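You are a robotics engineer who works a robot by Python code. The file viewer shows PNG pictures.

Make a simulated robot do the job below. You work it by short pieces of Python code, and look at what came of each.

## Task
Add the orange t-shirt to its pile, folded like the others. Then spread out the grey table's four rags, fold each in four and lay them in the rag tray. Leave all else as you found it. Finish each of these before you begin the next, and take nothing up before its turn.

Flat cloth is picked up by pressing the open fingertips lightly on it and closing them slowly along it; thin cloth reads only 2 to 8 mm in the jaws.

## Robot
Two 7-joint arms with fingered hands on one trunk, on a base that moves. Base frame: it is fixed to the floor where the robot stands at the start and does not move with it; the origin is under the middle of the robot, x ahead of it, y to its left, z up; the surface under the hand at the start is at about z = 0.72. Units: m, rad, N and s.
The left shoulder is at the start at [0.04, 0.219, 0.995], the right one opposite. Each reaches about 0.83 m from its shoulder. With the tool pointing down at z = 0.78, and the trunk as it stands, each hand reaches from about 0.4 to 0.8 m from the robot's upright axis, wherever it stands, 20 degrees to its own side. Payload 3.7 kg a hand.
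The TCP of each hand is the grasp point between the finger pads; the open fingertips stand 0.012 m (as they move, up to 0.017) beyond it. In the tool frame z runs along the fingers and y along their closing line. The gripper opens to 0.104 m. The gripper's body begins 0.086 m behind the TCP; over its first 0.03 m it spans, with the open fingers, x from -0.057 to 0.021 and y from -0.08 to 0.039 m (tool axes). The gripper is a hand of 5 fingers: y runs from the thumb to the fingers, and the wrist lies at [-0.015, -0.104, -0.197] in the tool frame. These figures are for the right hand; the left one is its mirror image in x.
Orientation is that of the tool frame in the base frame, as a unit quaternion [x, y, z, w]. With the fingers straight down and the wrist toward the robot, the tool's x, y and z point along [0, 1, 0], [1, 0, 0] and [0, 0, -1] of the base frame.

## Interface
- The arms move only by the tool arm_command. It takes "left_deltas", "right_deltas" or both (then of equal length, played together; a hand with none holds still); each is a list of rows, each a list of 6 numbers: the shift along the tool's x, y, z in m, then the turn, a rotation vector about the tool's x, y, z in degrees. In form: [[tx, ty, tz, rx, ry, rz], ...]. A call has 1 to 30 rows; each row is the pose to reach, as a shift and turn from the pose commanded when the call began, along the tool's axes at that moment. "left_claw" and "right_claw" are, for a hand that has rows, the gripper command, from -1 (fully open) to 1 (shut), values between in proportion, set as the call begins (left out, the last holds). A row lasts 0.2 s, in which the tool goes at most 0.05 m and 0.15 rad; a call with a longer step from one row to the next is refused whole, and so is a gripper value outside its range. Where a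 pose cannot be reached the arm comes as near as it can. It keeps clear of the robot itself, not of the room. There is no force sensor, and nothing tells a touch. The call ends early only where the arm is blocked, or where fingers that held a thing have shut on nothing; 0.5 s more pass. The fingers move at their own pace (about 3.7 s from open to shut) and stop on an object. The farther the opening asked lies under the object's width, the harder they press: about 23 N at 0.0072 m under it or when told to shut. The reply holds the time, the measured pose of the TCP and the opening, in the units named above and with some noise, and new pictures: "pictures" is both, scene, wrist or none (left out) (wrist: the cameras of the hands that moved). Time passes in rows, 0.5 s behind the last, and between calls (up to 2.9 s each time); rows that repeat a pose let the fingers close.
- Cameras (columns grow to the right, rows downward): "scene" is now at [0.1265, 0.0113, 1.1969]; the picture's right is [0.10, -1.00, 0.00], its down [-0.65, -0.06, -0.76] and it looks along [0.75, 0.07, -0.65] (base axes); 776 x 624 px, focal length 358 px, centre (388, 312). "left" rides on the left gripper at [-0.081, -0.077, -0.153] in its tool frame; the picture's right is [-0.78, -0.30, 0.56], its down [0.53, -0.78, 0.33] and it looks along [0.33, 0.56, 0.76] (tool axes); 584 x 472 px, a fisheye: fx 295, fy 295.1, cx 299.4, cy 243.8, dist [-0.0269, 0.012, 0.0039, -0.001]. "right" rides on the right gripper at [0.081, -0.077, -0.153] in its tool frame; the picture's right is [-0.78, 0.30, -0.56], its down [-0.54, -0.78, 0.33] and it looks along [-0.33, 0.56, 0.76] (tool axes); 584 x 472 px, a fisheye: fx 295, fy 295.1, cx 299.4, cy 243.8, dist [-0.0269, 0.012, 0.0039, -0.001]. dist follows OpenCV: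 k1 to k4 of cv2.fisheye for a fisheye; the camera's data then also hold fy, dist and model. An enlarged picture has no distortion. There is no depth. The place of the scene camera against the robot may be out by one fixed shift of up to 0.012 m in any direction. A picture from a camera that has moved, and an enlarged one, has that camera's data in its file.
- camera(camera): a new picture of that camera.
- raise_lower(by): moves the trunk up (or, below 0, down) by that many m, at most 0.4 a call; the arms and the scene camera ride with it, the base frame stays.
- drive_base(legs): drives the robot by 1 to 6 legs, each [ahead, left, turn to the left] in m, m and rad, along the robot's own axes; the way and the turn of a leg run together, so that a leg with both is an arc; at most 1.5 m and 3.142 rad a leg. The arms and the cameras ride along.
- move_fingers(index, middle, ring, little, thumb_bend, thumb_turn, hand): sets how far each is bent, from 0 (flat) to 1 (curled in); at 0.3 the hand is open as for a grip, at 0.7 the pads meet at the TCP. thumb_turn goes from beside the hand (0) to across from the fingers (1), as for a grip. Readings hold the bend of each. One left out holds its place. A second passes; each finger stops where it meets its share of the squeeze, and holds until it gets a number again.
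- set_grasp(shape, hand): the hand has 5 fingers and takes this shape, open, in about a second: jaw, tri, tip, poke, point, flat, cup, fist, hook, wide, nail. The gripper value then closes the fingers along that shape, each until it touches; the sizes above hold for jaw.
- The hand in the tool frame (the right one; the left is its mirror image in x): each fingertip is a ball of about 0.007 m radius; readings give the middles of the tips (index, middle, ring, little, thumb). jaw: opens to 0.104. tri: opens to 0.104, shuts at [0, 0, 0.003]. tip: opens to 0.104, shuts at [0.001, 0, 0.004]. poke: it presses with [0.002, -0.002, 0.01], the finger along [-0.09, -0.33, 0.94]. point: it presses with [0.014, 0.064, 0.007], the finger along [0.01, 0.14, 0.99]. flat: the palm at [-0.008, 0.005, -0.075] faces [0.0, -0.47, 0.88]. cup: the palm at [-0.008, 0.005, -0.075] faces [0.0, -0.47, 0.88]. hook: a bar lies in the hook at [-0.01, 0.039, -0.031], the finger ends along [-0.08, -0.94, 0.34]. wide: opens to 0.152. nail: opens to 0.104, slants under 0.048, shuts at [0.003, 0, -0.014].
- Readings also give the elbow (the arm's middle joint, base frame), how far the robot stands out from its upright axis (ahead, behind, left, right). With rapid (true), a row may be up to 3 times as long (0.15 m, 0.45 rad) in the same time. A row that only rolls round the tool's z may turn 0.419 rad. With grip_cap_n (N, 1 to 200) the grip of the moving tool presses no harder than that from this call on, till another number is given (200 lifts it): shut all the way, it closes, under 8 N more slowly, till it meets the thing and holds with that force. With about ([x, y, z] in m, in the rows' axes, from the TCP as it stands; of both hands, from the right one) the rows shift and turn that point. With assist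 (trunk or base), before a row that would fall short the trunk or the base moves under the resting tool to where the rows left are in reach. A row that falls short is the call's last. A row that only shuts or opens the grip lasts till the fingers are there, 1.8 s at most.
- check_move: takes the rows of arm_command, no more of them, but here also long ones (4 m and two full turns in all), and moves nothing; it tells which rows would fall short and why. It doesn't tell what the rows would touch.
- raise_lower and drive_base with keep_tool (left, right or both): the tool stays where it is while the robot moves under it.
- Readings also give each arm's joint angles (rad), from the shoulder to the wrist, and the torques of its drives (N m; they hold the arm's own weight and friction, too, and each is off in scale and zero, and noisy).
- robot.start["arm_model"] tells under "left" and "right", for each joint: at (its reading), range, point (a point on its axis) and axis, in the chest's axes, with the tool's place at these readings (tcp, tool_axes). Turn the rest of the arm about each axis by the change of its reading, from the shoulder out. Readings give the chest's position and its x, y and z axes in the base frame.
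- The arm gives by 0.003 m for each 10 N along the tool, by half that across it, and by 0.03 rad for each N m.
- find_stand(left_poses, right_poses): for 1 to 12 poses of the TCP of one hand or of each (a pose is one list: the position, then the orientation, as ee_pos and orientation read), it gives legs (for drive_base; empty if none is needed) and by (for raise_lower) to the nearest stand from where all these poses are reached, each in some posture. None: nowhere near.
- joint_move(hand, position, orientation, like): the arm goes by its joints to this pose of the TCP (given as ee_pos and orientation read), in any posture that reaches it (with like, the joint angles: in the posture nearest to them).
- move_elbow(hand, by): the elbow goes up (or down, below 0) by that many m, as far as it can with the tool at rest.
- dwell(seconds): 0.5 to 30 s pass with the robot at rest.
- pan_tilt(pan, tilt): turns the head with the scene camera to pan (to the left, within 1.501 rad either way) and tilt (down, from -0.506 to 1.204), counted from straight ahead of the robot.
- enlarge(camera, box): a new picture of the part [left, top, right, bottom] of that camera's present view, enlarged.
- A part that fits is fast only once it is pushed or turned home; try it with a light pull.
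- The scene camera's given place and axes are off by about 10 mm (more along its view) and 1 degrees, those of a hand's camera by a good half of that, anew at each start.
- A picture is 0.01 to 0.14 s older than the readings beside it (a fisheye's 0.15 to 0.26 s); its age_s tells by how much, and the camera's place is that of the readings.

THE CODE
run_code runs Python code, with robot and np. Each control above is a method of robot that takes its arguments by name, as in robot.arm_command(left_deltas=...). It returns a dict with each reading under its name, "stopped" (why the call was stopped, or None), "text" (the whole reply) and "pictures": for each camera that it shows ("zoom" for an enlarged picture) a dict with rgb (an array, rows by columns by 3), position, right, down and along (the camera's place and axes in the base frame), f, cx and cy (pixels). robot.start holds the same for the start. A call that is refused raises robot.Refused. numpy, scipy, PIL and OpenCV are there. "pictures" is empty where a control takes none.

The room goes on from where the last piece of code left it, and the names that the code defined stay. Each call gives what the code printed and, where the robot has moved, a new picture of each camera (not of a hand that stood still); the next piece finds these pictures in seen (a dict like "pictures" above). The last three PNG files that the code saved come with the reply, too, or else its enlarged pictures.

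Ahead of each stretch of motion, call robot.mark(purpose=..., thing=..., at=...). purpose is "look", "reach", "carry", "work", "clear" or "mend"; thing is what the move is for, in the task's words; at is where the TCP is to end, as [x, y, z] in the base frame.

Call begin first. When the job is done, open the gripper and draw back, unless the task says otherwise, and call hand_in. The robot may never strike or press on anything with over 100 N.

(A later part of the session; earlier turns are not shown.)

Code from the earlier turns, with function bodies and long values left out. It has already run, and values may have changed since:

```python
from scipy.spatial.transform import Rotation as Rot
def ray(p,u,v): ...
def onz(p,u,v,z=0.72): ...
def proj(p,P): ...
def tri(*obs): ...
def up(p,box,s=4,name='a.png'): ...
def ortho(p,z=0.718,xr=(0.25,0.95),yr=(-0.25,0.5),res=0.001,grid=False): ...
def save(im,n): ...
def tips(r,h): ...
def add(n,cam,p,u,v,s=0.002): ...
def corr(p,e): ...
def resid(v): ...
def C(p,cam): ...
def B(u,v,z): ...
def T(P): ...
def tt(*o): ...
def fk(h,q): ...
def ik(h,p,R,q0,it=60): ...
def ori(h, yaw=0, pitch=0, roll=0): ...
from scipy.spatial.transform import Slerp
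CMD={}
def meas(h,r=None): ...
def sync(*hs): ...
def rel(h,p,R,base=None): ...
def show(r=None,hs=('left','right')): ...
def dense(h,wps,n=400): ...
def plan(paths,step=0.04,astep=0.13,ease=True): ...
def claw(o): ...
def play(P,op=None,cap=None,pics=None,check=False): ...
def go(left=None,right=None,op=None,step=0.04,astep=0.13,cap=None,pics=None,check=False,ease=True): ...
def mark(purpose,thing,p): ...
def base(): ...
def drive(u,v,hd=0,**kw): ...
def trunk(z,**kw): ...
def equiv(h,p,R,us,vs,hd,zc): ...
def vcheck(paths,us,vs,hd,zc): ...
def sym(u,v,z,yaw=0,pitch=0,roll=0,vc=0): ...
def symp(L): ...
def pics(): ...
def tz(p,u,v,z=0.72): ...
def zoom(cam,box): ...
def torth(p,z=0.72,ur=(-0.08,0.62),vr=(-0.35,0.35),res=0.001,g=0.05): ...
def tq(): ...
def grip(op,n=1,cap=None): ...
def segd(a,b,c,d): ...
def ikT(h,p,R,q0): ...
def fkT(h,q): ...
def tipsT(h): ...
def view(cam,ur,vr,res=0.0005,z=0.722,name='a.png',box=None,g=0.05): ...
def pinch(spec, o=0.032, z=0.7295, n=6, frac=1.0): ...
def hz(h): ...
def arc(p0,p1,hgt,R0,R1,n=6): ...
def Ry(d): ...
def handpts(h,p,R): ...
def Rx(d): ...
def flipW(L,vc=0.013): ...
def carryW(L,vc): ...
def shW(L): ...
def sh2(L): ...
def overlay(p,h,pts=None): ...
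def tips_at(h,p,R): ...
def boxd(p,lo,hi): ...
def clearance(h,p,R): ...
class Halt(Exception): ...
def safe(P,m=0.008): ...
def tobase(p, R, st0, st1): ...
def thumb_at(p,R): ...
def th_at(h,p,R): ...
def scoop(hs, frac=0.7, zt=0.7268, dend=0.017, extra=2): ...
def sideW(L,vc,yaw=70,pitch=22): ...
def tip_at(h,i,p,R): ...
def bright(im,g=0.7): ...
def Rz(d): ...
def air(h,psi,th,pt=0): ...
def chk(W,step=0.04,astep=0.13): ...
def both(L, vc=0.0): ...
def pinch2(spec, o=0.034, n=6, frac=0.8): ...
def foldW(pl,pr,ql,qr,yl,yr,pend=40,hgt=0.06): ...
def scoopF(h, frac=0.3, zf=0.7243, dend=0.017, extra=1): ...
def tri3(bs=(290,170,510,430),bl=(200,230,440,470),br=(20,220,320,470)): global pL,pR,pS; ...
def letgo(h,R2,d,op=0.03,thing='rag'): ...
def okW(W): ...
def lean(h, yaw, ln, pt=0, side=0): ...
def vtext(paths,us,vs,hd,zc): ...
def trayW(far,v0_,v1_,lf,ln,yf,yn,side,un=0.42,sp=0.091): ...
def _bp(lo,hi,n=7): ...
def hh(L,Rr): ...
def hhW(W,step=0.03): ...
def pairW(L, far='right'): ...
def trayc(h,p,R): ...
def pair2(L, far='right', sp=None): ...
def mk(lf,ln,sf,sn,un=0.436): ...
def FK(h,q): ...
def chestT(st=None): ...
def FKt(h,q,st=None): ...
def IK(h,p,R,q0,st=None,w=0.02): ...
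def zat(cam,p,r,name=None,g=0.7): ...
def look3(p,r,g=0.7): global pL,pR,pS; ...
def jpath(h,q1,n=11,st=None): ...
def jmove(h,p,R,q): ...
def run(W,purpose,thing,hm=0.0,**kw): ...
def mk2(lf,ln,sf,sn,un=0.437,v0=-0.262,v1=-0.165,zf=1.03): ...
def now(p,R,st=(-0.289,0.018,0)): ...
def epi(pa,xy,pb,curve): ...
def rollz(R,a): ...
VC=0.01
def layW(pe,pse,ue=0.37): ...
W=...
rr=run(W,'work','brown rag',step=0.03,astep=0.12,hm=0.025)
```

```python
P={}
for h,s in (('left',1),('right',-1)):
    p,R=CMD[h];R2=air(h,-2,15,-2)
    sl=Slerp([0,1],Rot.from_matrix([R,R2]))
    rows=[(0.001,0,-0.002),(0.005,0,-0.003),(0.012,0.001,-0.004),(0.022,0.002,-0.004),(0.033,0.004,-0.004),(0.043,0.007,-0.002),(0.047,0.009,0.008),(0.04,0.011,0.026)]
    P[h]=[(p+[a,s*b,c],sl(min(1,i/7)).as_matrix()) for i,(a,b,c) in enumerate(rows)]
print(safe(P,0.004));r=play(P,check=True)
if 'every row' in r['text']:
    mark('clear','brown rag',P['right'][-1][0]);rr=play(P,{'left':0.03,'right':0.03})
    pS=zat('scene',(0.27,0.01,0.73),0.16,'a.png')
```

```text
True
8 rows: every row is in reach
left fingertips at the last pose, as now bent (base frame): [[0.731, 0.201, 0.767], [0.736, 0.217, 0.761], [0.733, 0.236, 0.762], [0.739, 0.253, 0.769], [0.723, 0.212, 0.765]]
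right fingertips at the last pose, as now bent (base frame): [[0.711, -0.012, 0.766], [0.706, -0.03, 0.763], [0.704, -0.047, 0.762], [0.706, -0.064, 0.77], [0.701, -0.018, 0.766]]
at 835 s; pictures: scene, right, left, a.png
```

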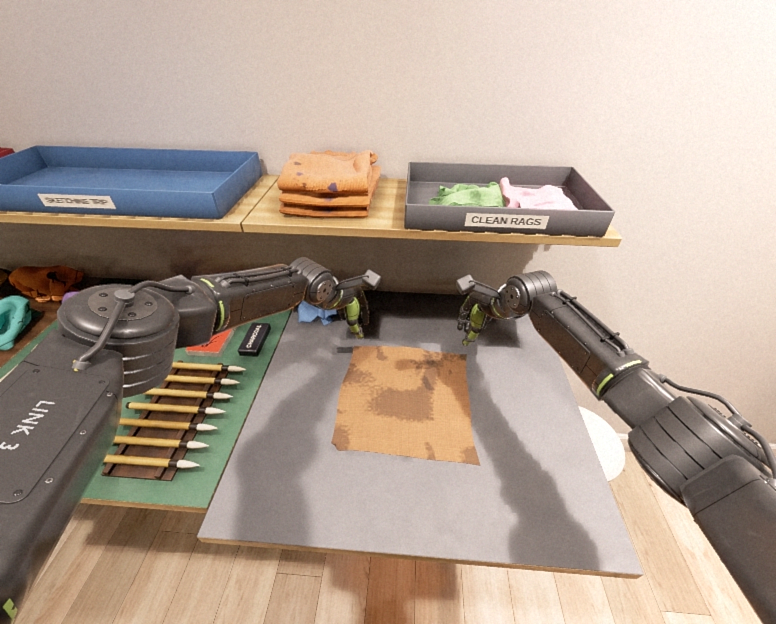

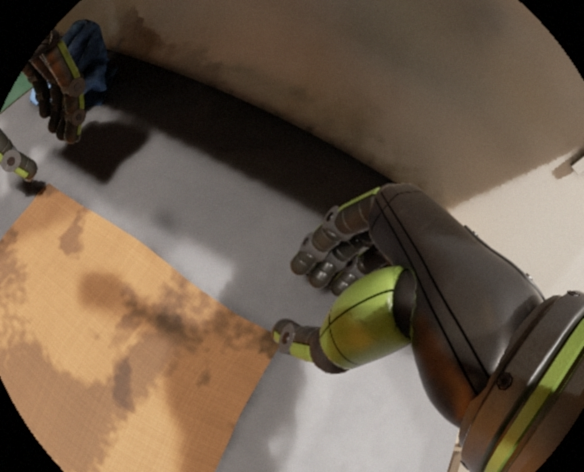

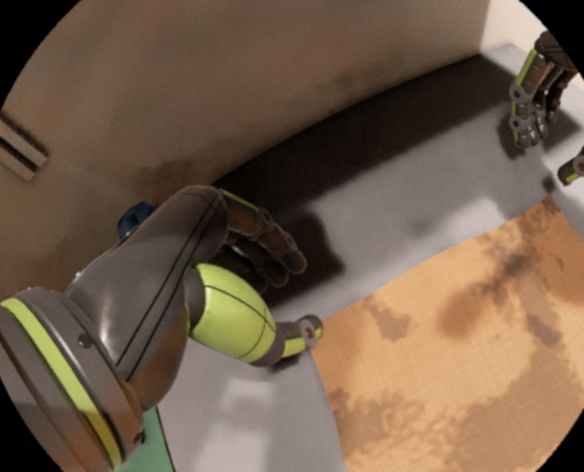

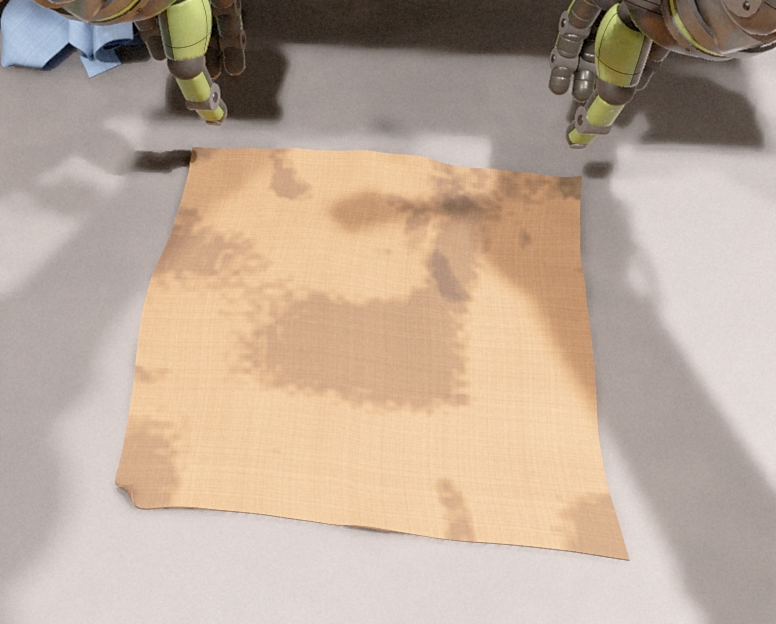

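```python
for n,xy in dict(FL=(191,149),FR=(581,177),NR=(629,560),NL1=(116,486),NL2=(137,508),ML=(146,296),MR=(590,335),FM=(385,153),NM=(370,527)).items(): print(n,tz(pS,*xy,0.722))
z1=zat('scene',(0.14,0.13,0.725),0.035,'a.png');z2=zat('left',(0.14,0.13,0.725),0.04,'b.png');z3=zat('right',(0.14,0.13,0.725),0.04,'c.png')
```

```text
FL [0.3973 0.1433 0.722 ]
FR [ 0.3921 -0.1121  0.722 ]
NR [ 0.1368 -0.1117  0.722 ]
NL1 [0.1564 0.1469 0.722 ]
NL2 [0.1454 0.134  0.722 ]
ML [0.2765 0.1523 0.722 ]
MR [ 0.2689 -0.1057  0.722 ]
FM [0.4037 0.0152 0.722 ]
NM [0.1442 0.0159 0.722 ]
Traceback (most recent call last):
  File "code351", line 3, in <module>
    z1=zat('scene',(0.14,0.13,0.725),0.035,'a.png');z2=zat('left',(0.14,0.13,0.725),0.04,'b.png');z3=zat('right',(0.14,0.13,0.725),0.04,'c.png')
                                                       ~~~^^^^^^^^^^^^^^^^^^^^^^^^^^^^^^^^^^^^^^^
  File "code272", line 6, in zat
    z=zoom(cam,[max(0,c[0]-k),max(0,c[1]-k),min(Wd,c[0]+k),min(H,c[1]+k)])
  File "code14", line 5, in zoom
    def zoom(cam,box): return C(robot.enlarge(camera=cam,box=[int(x) for x in box])['pictures']['zoom'],cam)
                                ~~~~~~~~~~~~~^^^^^^^^^^^^^^^^^^^^^^^^^^^^^^^^^^^^^^
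Refused: 549 is not a number from 0 to 472
at 835 s; pictures: a.png
```

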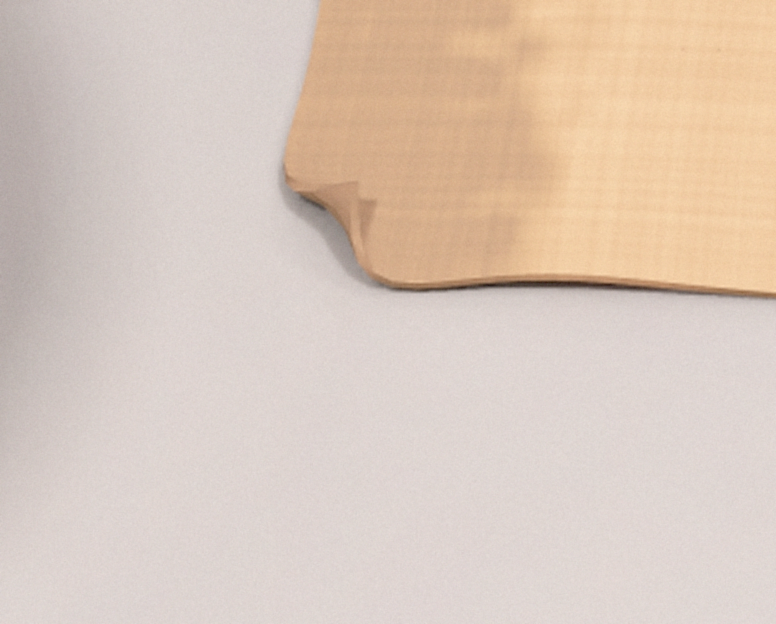

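```python
VC=0.022
RL=ori('left',14,2);RR=ori('right',14,2)
gl=np.array([0.276,0.129]);gr=np.array([0.271,-0.0845])
W={'left':[((0.34,0.128,0.775),air('left',-9,8,0)),((gl[0],gl[1],0.752),RL)],'right':[((0.335,-0.092,0.775),air('right',-9,8,0)),((gr[0],gr[1],0.752),RR)]}
print(hhW(W));chk(W)
rr=run(W,'reach','brown rag',op={'left':0.042,'right':0.042},step=0.03,hm=0.015)
print(tipsT('left'));print(tipsT('right'))
look3((0.27,0.022,0.73),0.14)
```

```text
[0.078 0.065 0.053 0.039 0.025 0.019]
5 True every row is in reach | left 
[[0.3022 0.116  0.7484]
 [0.3061 0.133  0.7486]
 [0.3107 0.1491 0.7525]
 [0.3149 0.1619 0.7648]
 [0.2489 0.1355 0.7472]]
[[ 0.2971 -0.0714  0.7496]
 [ 0.3011 -0.088   0.7504]
 [ 0.3064 -0.1052  0.7537]
 [ 0.3117 -0.1191  0.7662]
 [ 0.2429 -0.0903  0.7494]]
at 837 s; pictures: scene, right, left, a.png, b.png, c.png
```

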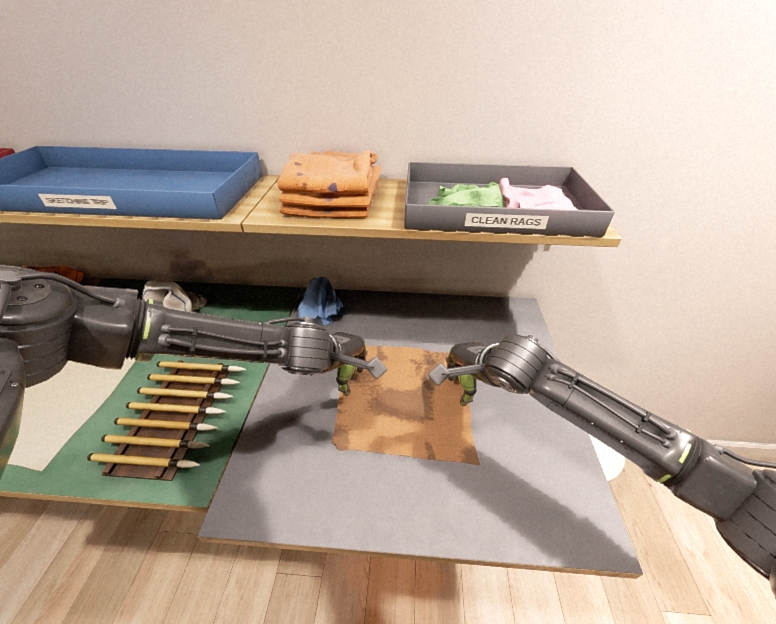

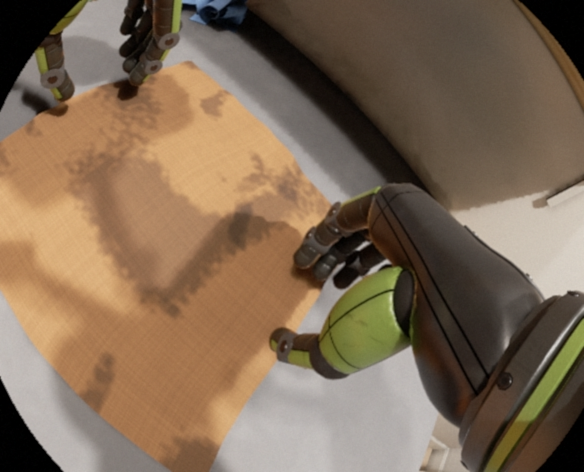

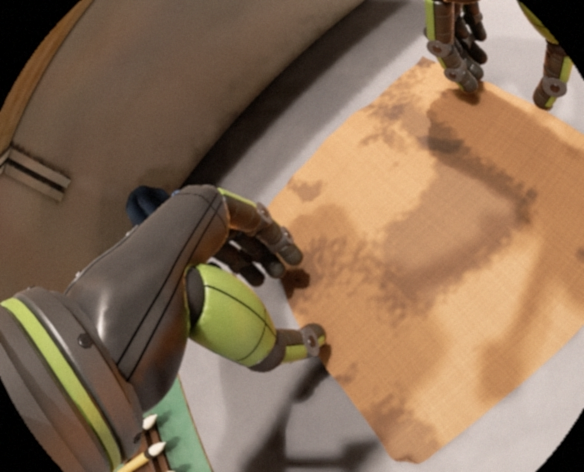

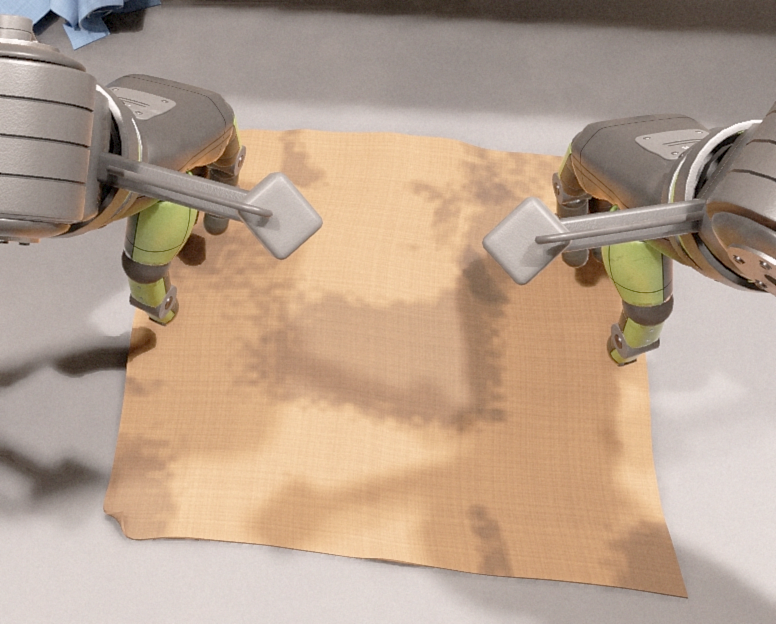

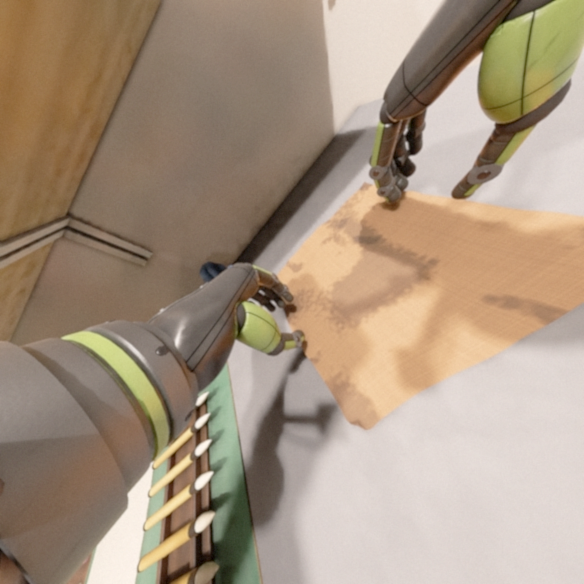

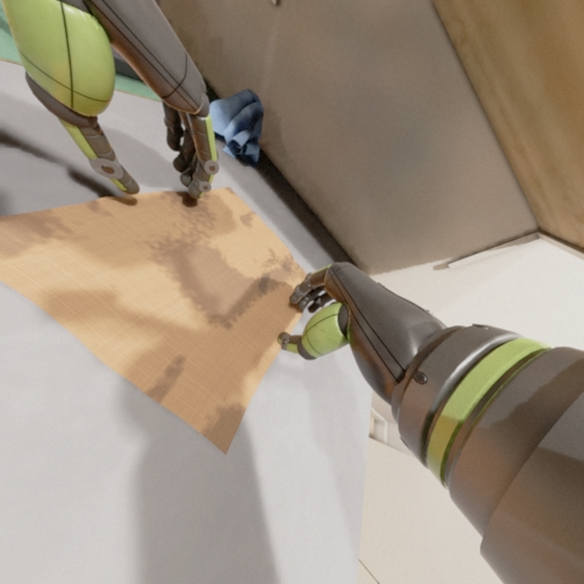

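```python
mark('reach','brown rag',(gr[0],gr[1],0.7318))
rr=pinch2({'left':(gl[0],gl[1],0.7288,RL,0),'right':(gr[0],gr[1],0.7318,RR,0)},o=0.042,n=7)
pS=zat('scene',(0.27,0.022,0.73),0.16,'a.png');pL=zat('left',(0.275,0.13,0.73),0.05,'b.png');pR=zat('right',(0.27,-0.085,0.73),0.05,'c.png')
```

```text
{'left': array([-0.5, -0.6,  0.9]), 'right': array([ 0.5, -0.3,  1.2])}
left [0.276  0.129  0.7288] y idx/mid/thumb [ 0.0043 -0.001  -0.0024]
right [ 0.271  -0.0845  0.7318] y idx/mid/thumb [ 0.0039 -0.0001 -0.004 ]
at 843 s; pictures: scene, right, left, a.png, b.png, c.png
```

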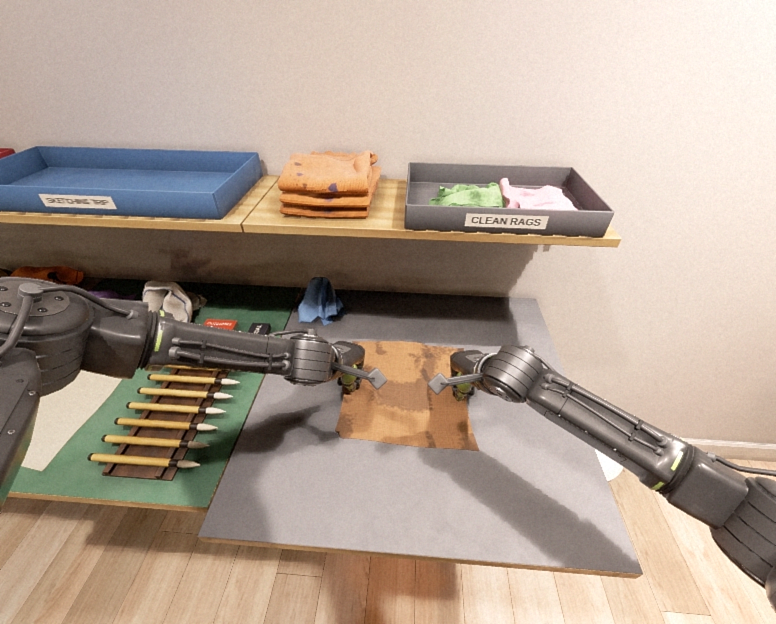

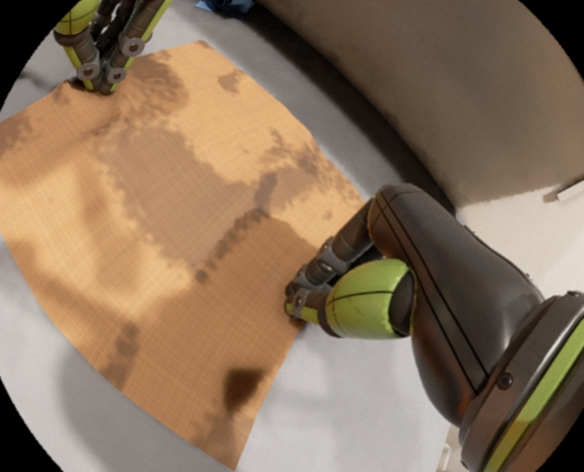

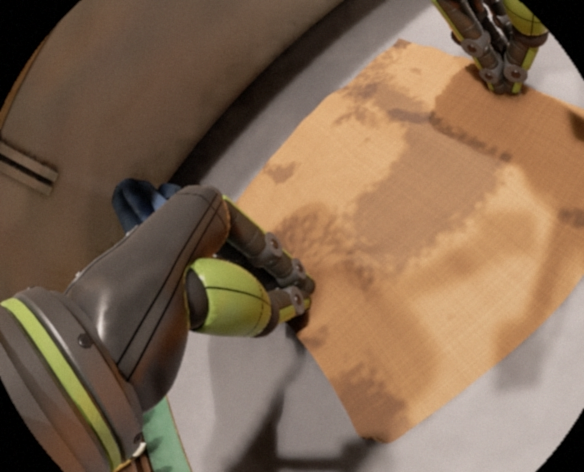

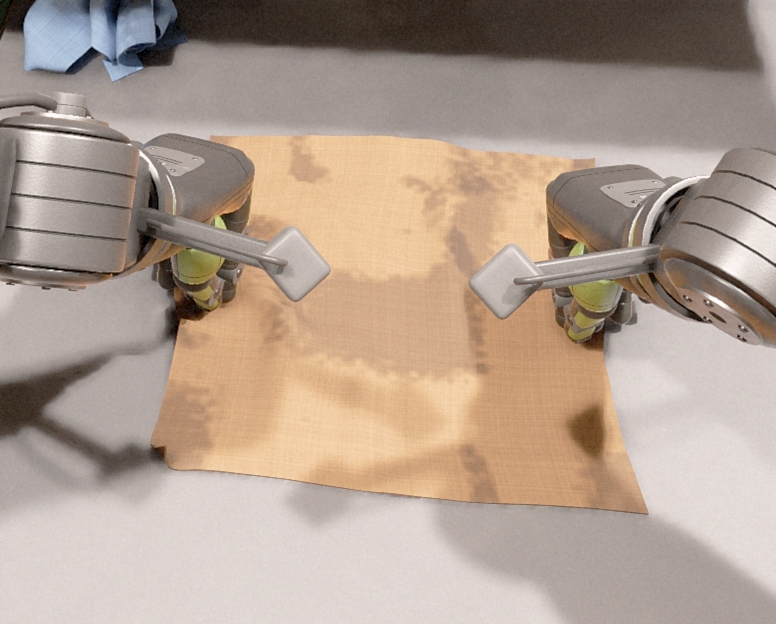

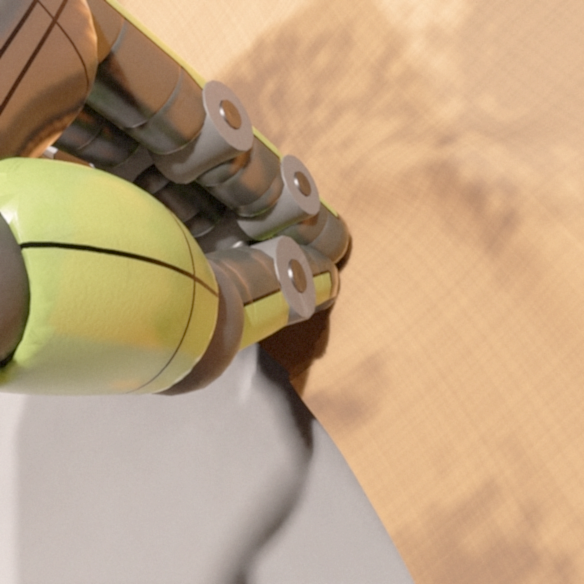

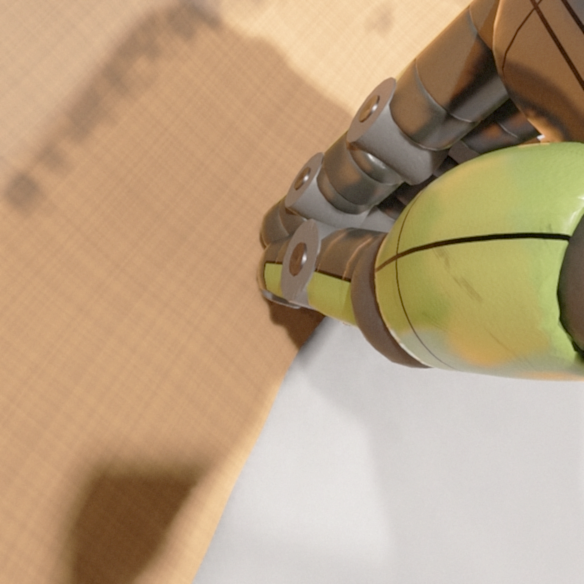

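```python
for n,xy in dict(FL=(210,137),FR=(594,158),NR=(648,514),NL1=(151,445),NL2=(170,469),ML=(177,330),MR=(604,370)).items(): print(n,tz(pS,*xy,0.722))
print(tipsT('left'));print(tipsT('right'))
print(rr['left_bend'],rr['right_bend'])
```

```text
FL [0.4117 0.148  0.722 ]
FR [ 0.4123 -0.108   0.722 ]
NR [ 0.1624 -0.1133  0.722 ]
NL1 [0.1817 0.1453 0.722 ]
NL2 [0.1687 0.1329 0.722 ]
ML [0.2555 0.1439 0.722 ]
MR [ 0.2471 -0.0991  0.722 ]
[[0.2787 0.1221 0.725 ]
 [0.2773 0.1385 0.7257]
 [0.2828 0.1558 0.7285]
 [0.2856 0.1691 0.7416]
 [0.2738 0.1302 0.7256]]
[[ 0.2752 -0.0821  0.7287]
 [ 0.2746 -0.0964  0.7285]
 [ 0.2783 -0.112   0.7322]
 [ 0.2839 -0.1264  0.7445]
 [ 0.2684 -0.0873  0.7284]]
[0.7, 0.72, 0.72, 0.72, 0.7, 1.0] [0.68, 0.72, 0.72, 0.72, 0.7, 1.0]
at 843 s; pictures: none, as the robot has not moved
```

```python
P={h:[(CMD[h][0]+[0,0,d],CMD[h][1]) for d in (0.004,0.011)] for h in ('left','right')}
mark('mend','brown rag',P['right'][-1][0]);rr=play(P)
for h in ('left','right'): print(np.array(rr[h+'_fingertips'])[[0,1,4],1])
pS=zat('scene',(0.27,0.022,0.73),0.16,'a.png');pL=zat('left',(0.275,0.13,0.73),0.05,'b.png');pR=zat('right',(0.27,-0.085,0.73),0.05,'c.png')
```

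```text
[ 0.0048 -0.001  -0.0028]
[ 0.0039 -0.0001 -0.004 ]
at 845 s; pictures: scene, right, left, a.png, b.png, c.png
```

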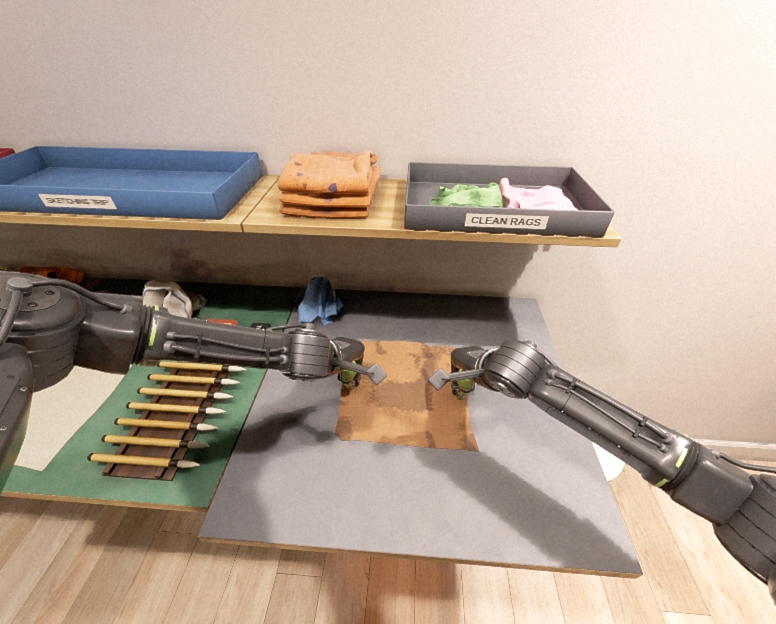

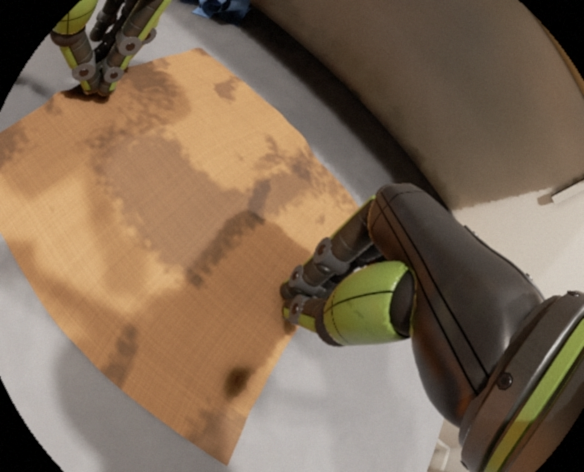

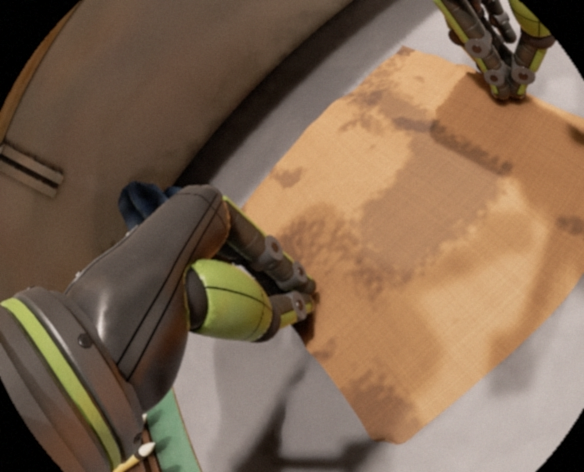

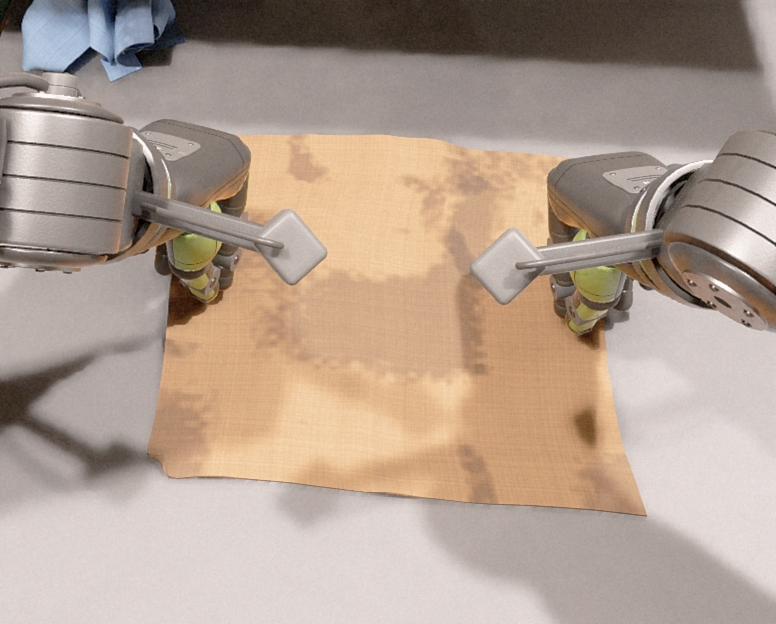

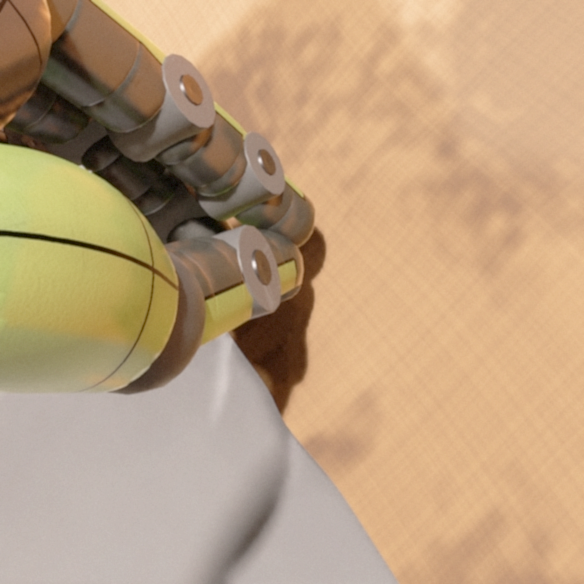

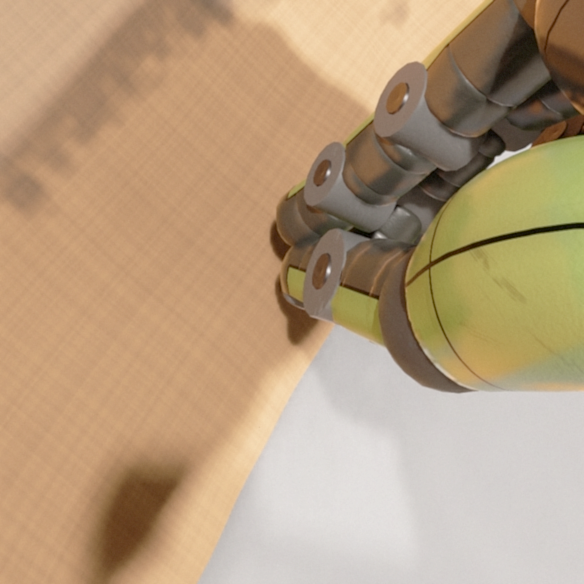

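```python
RL=ori('left',13,0.0);RR=ori('right',13,0.2)
gl=np.array([0.290,0.1275]);gr=np.array([0.290,-0.0815])
P={'left':[],'right':[]}
for h,g,R in (('left',gl,RL),('right',gr,RR)):
    p,R0=CMD[h];sl=Slerp([0,1],Rot.from_matrix([R0,R]))
    P[h]=[(p+(np.r_[g,p[2]+0.001]-p)*f,sl(f).as_matrix()) for f in (0.15,0.35,0.55,0.75,0.9,1,1)]
print(min(hh(a,b) for a,b in zip(P['left'],P['right'])))
mark('mend','brown rag',(gr[0],gr[1],0.7305));rr=play(P,{'left':0.046,'right':0.046})
print(tipsT('left'));print(tipsT('right'))
P={h:[(np.r_[g,z+d],R) for d in (0.005,0)] for h,g,R,z in (('left',gl,RL,0.7275),('right',gr,RR,0.7303))}
rr=play(P)
print({h:np.round((meas(h)[0]-CMD[h][0])*1000,1) for h in P})
print(tipsT('left'));print(tipsT('right'))
pL=zat('left',(0.29,0.13,0.725),0.05,'b.png');pR=zat('right',(0.29,-0.085,0.725),0.05,'c.png')
```

```text
0.008381646840725218
[[0.3185 0.1148 0.7367]
 [0.3214 0.1318 0.7382]
 [0.3255 0.1482 0.7413]
 [0.3307 0.1615 0.7539]
 [0.2594 0.135  0.7387]]
[[ 0.3187 -0.0694  0.7396]
 [ 0.3225 -0.0858  0.7392]
 [ 0.3272 -0.102   0.7438]
 [ 0.3322 -0.1165  0.7558]
 [ 0.2618 -0.089   0.7413]]
{'left': array([ 0.3, -0.5,  1.1]), 'right': array([ 0.6, -1. ,  1.7])}
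[[0.3188 0.1145 0.724 ]
 [0.3216 0.1316 0.7255]
 [0.3256 0.1481 0.7285]
 [0.3307 0.1614 0.7411]
 [0.2596 0.1342 0.7264]]
[[ 0.3182 -0.0697  0.7279]
 [ 0.3221 -0.086   0.7275]
 [ 0.3268 -0.1023  0.7321]
 [ 0.3317 -0.1167  0.7441]
 [ 0.2613 -0.0892  0.7296]]
at 847 s; pictures: scene, right, left, b.png, c.png
```

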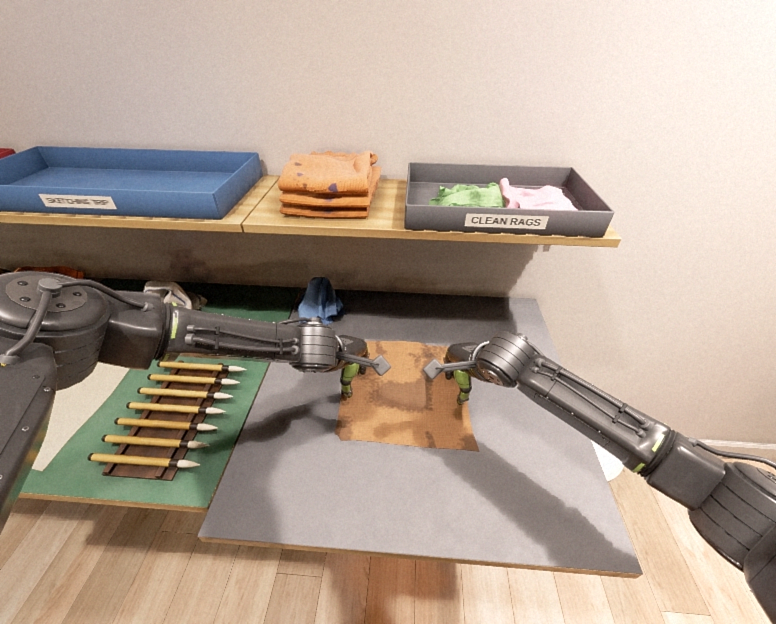

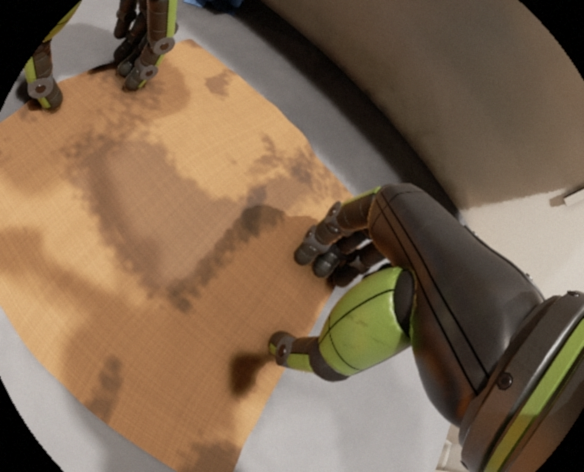

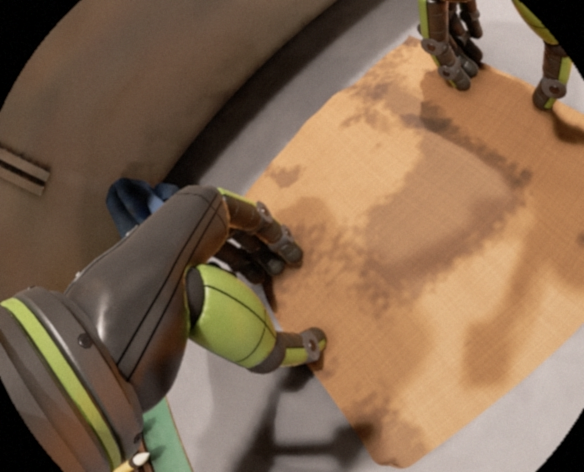

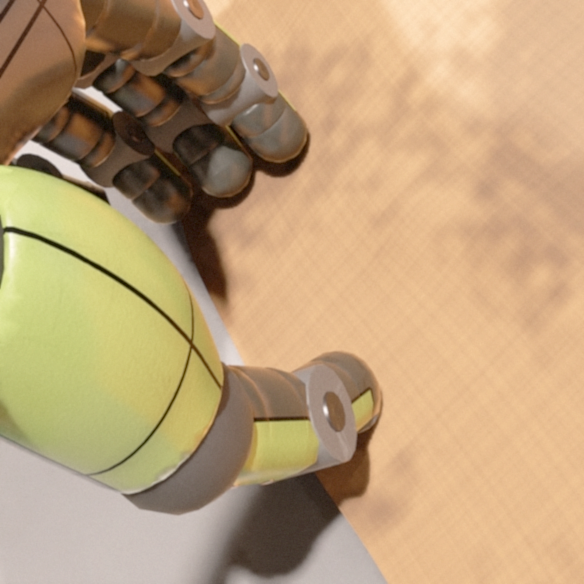

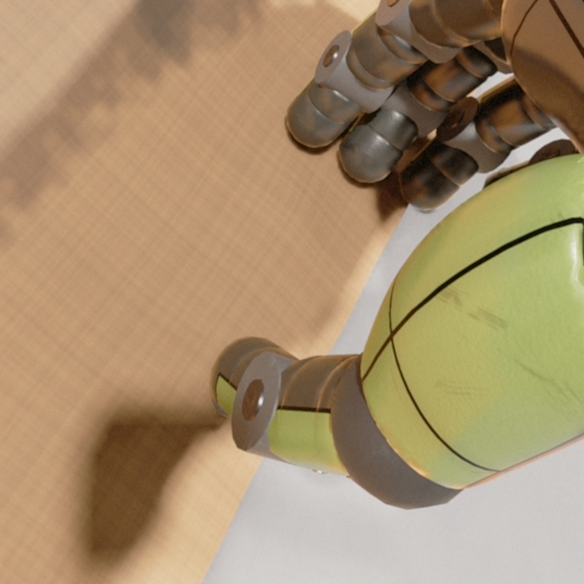

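```python
rr=play({h:[CMD[h]]*3 for h in ('left','right')},{'left':0.024,'right':0.024},cap=15)
print({h:np.round((meas(h)[0]-CMD[h][0])*1000,1) for h in P})
print(tipsT('left'));print(tipsT('right'))
pS=zat('scene',(0.28,0.022,0.73),0.16,'a.png');pL=zat('left',(0.29,0.13,0.725),0.05,'b.png');pR=zat('right',(0.29,-0.085,0.725),0.05,'c.png')
```

```text
{'left': array([ 0.3, -0.2,  0. ]), 'right': array([ 0.8, -0.7,  0.1])}
[[0.2998 0.1191 0.726 ]
 [0.3075 0.1351 0.7254]
 [0.3094 0.1518 0.7259]
 [0.3146 0.1657 0.7401]
 [0.2837 0.1275 0.7289]]
[[ 0.3004 -0.0741  0.7281]
 [ 0.308  -0.0894  0.728 ]
 [ 0.3093 -0.1058  0.7309]
 [ 0.315  -0.1212  0.742 ]
 [ 0.2854 -0.0822  0.7316]]
at 849 s; pictures: scene, right, left, a.png, b.png, c.png
```

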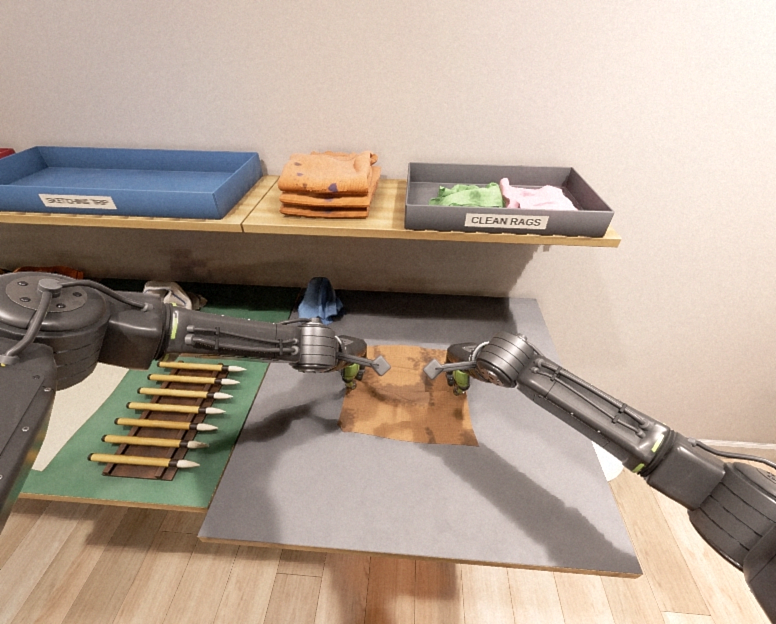

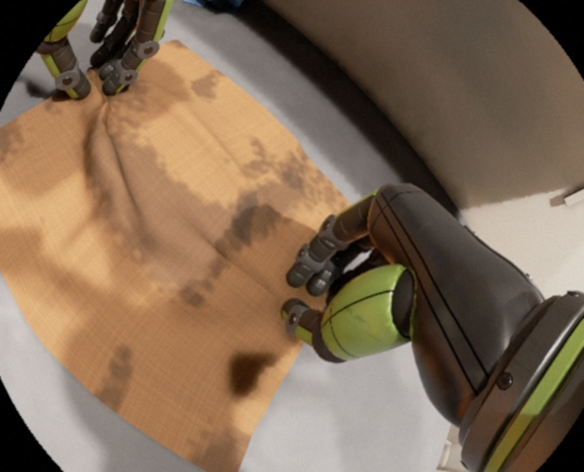

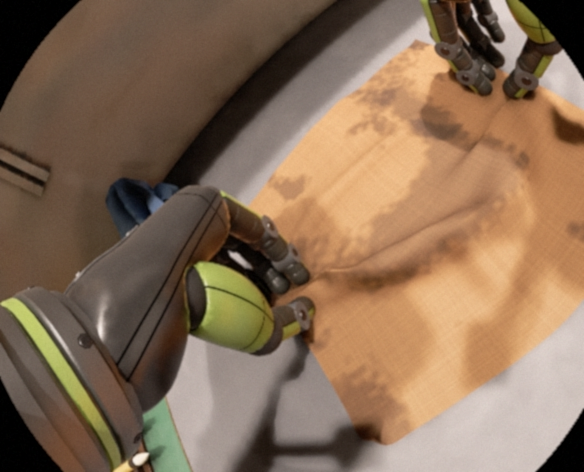

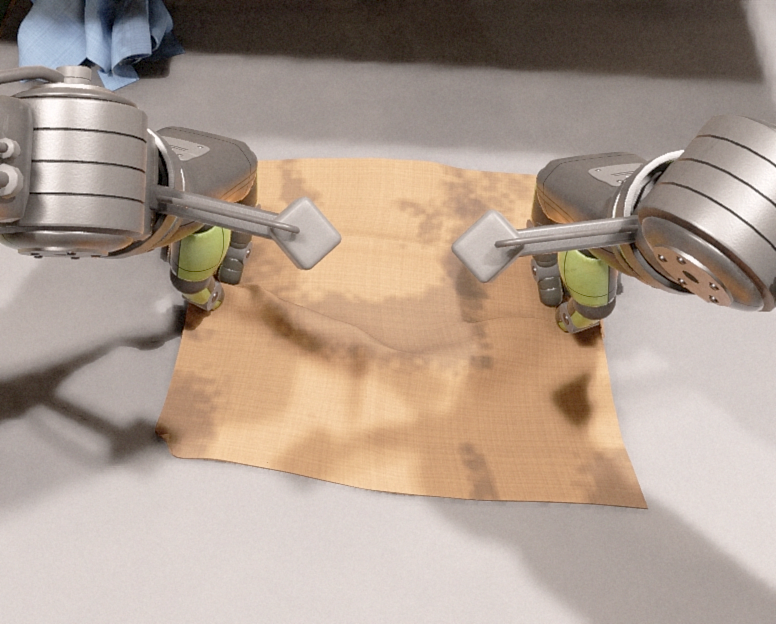

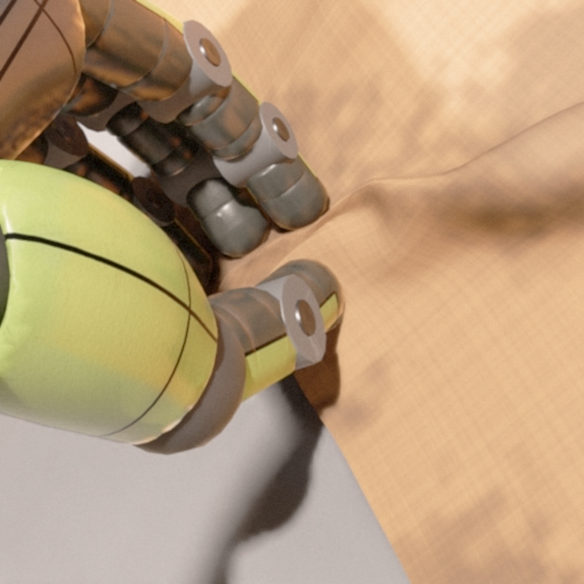

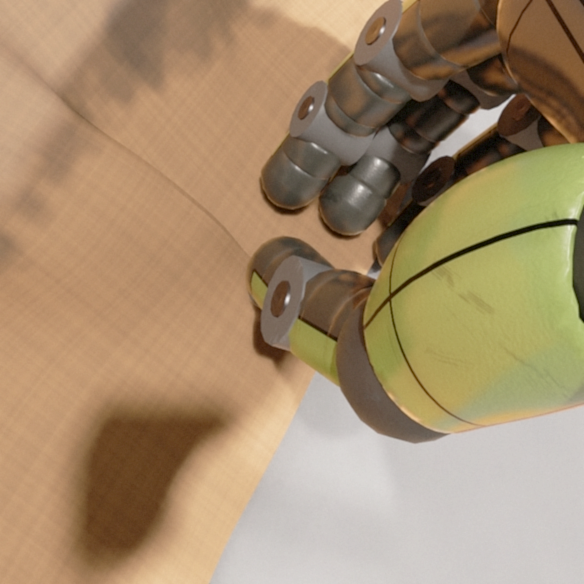

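```python
P={h:[(CMD[h][0]+[0,0,d],CMD[h][1]) for d in (-0.0015,-0.0015,-0.0015,-0.0015)] for h in ('left','right')}
rr=play(P,{'left':0,'right':0},cap=15)
print({h:np.round((meas(h)[0]-CMD[h][0])*1000,1) for h in P})
for h in ('left','right'): print(np.array(rr[h+'_fingertips'])[[0,1,4]],rr[h+'_opening'])
pS=zat('scene',(0.28,0.022,0.73),0.16,'a.png');pL=zat('left',(0.29,0.13,0.725),0.05,'b.png');pR=zat('right',(0.29,-0.085,0.725),0.05,'c.png')
```

```text
{'left': array([ 0.4, -0.9,  2.3]), 'right': array([0.8, 0.1, 1.6])}
[[-0.0046  0.0099  0.0039]
 [ 0.0112  0.0094  0.0028]
 [-0.0011 -0.0053  0.0007]] 0.0058
[[ 0.0051  0.007   0.0029]
 [-0.0117  0.0069  0.0019]
 [ 0.0006 -0.0008 -0.0007]] 0.0058
at 850 s; pictures: scene, right, left, a.png, b.png, c.png
```

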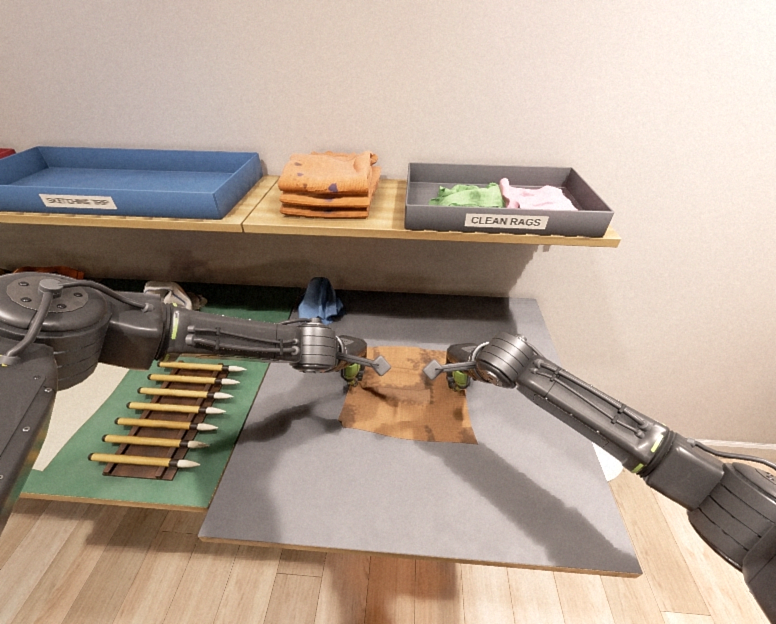

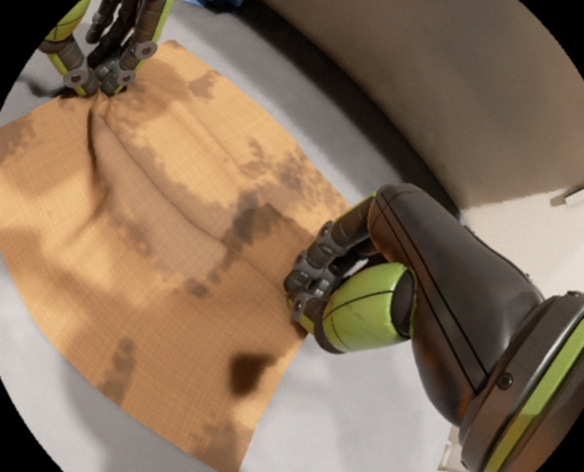

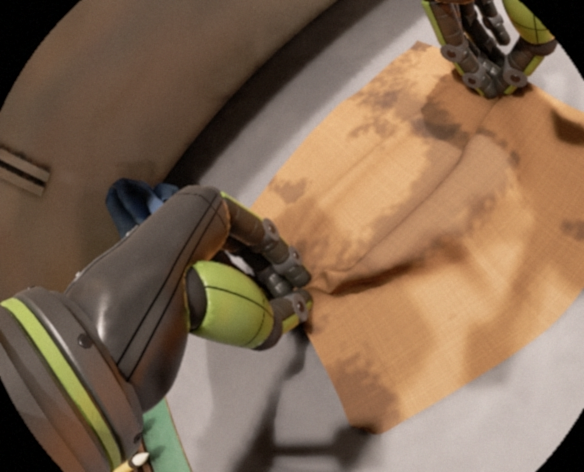

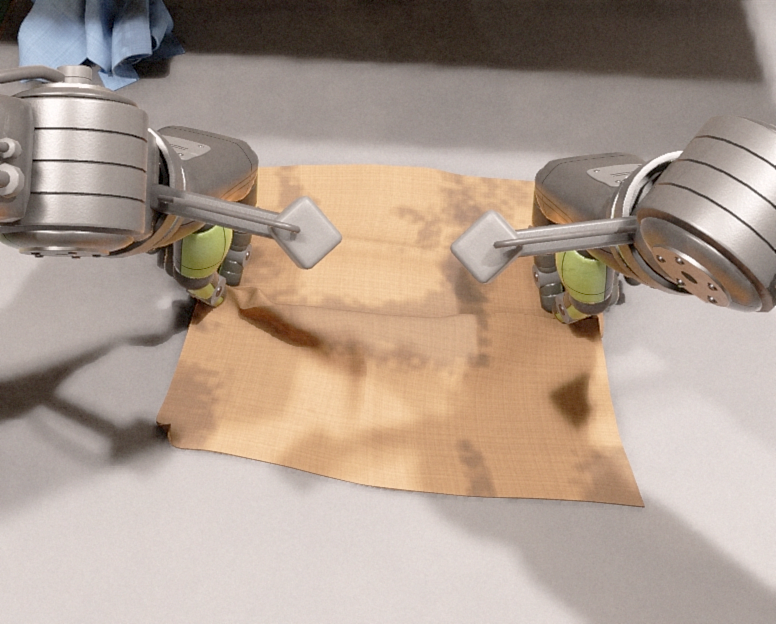

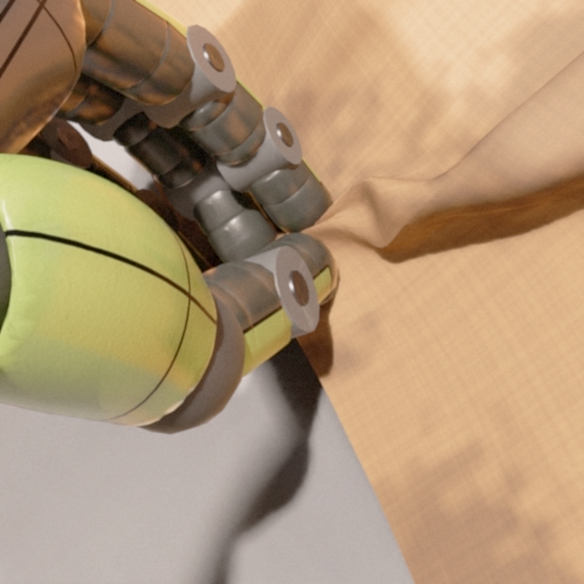

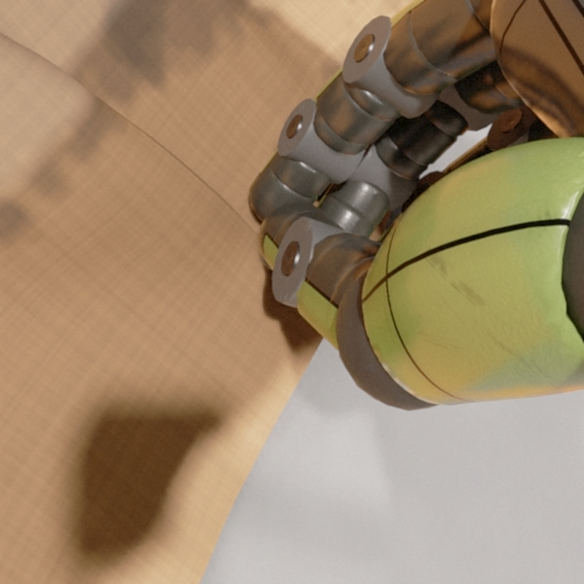

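```python
P={h:[(CMD[h][0]+[0,0,d],CMD[h][1]) for d in (0.005,0.011,0.018)] for h in ('left','right')}
mark('work','brown rag',P['right'][-1][0]);rr=play(P)
for h in ('left','right'): print(np.array(rr[h+'_fingertips'])[[0,1,4]],rr[h+'_opening'])
pS=zat('scene',(0.28,0.022,0.73),0.16,'a.png');pL=zat('left',(0.29,0.13,0.735),0.05,'b.png');pR=zat('right',(0.29,-0.085,0.735),0.05,'c.png')
```

```text
STOPPED stopped in row 3 (right hand): the held thing left the tool; the commanded pose is now the measured one
time: 851.8
left_ee_pos: [0.6135, 0.2238, 0.744]
left_orientation: [0.813, 0.583, -0.002, -0.002]
left_opening: 0.0038
left_shape: jaw
left_bend: [0.68, 0.7, 0.71, 0.71, 0.69, 1.0]
left_fingertips: [[-0.0074, 0.0091, 0.0044], [0.0106, 0.0075, 0.0023], [0.0281, 0.0035, 0.0012], [0.0429, 0.0067, -0.0115], [-0.0015, -0.0052, 0.0009]]
left_joint angles: [1.599, 0.471, -2.164, 1.513, 0.867, -0.658, 1.333]
left_joint torques: [17.26, -0.24, 6.08, -0.93, -0.32, 0.19, 0.1]
left_elbow: [0.3919, 0.4841, 1.1029]
right_ee_pos: [0.5928, 0.0155, 0.747]
right_orientation: [0.661, 0.75, 0.0, 0.001]
right_open
[[-0.0074  0.0091  0.0044]
 [ 0.0106  0.0075  0.0023]
 [-0.0015 -0.0052  0.0009]] 0.0038
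[[ 0.0072  0.0057  0.0045]
 [-0.0111  0.0044  0.0033]
 [-0.0012 -0.0029  0.0023]] 0.0
at 852 s; pictures: scene, right, left, a.png, b.png, c.png
```

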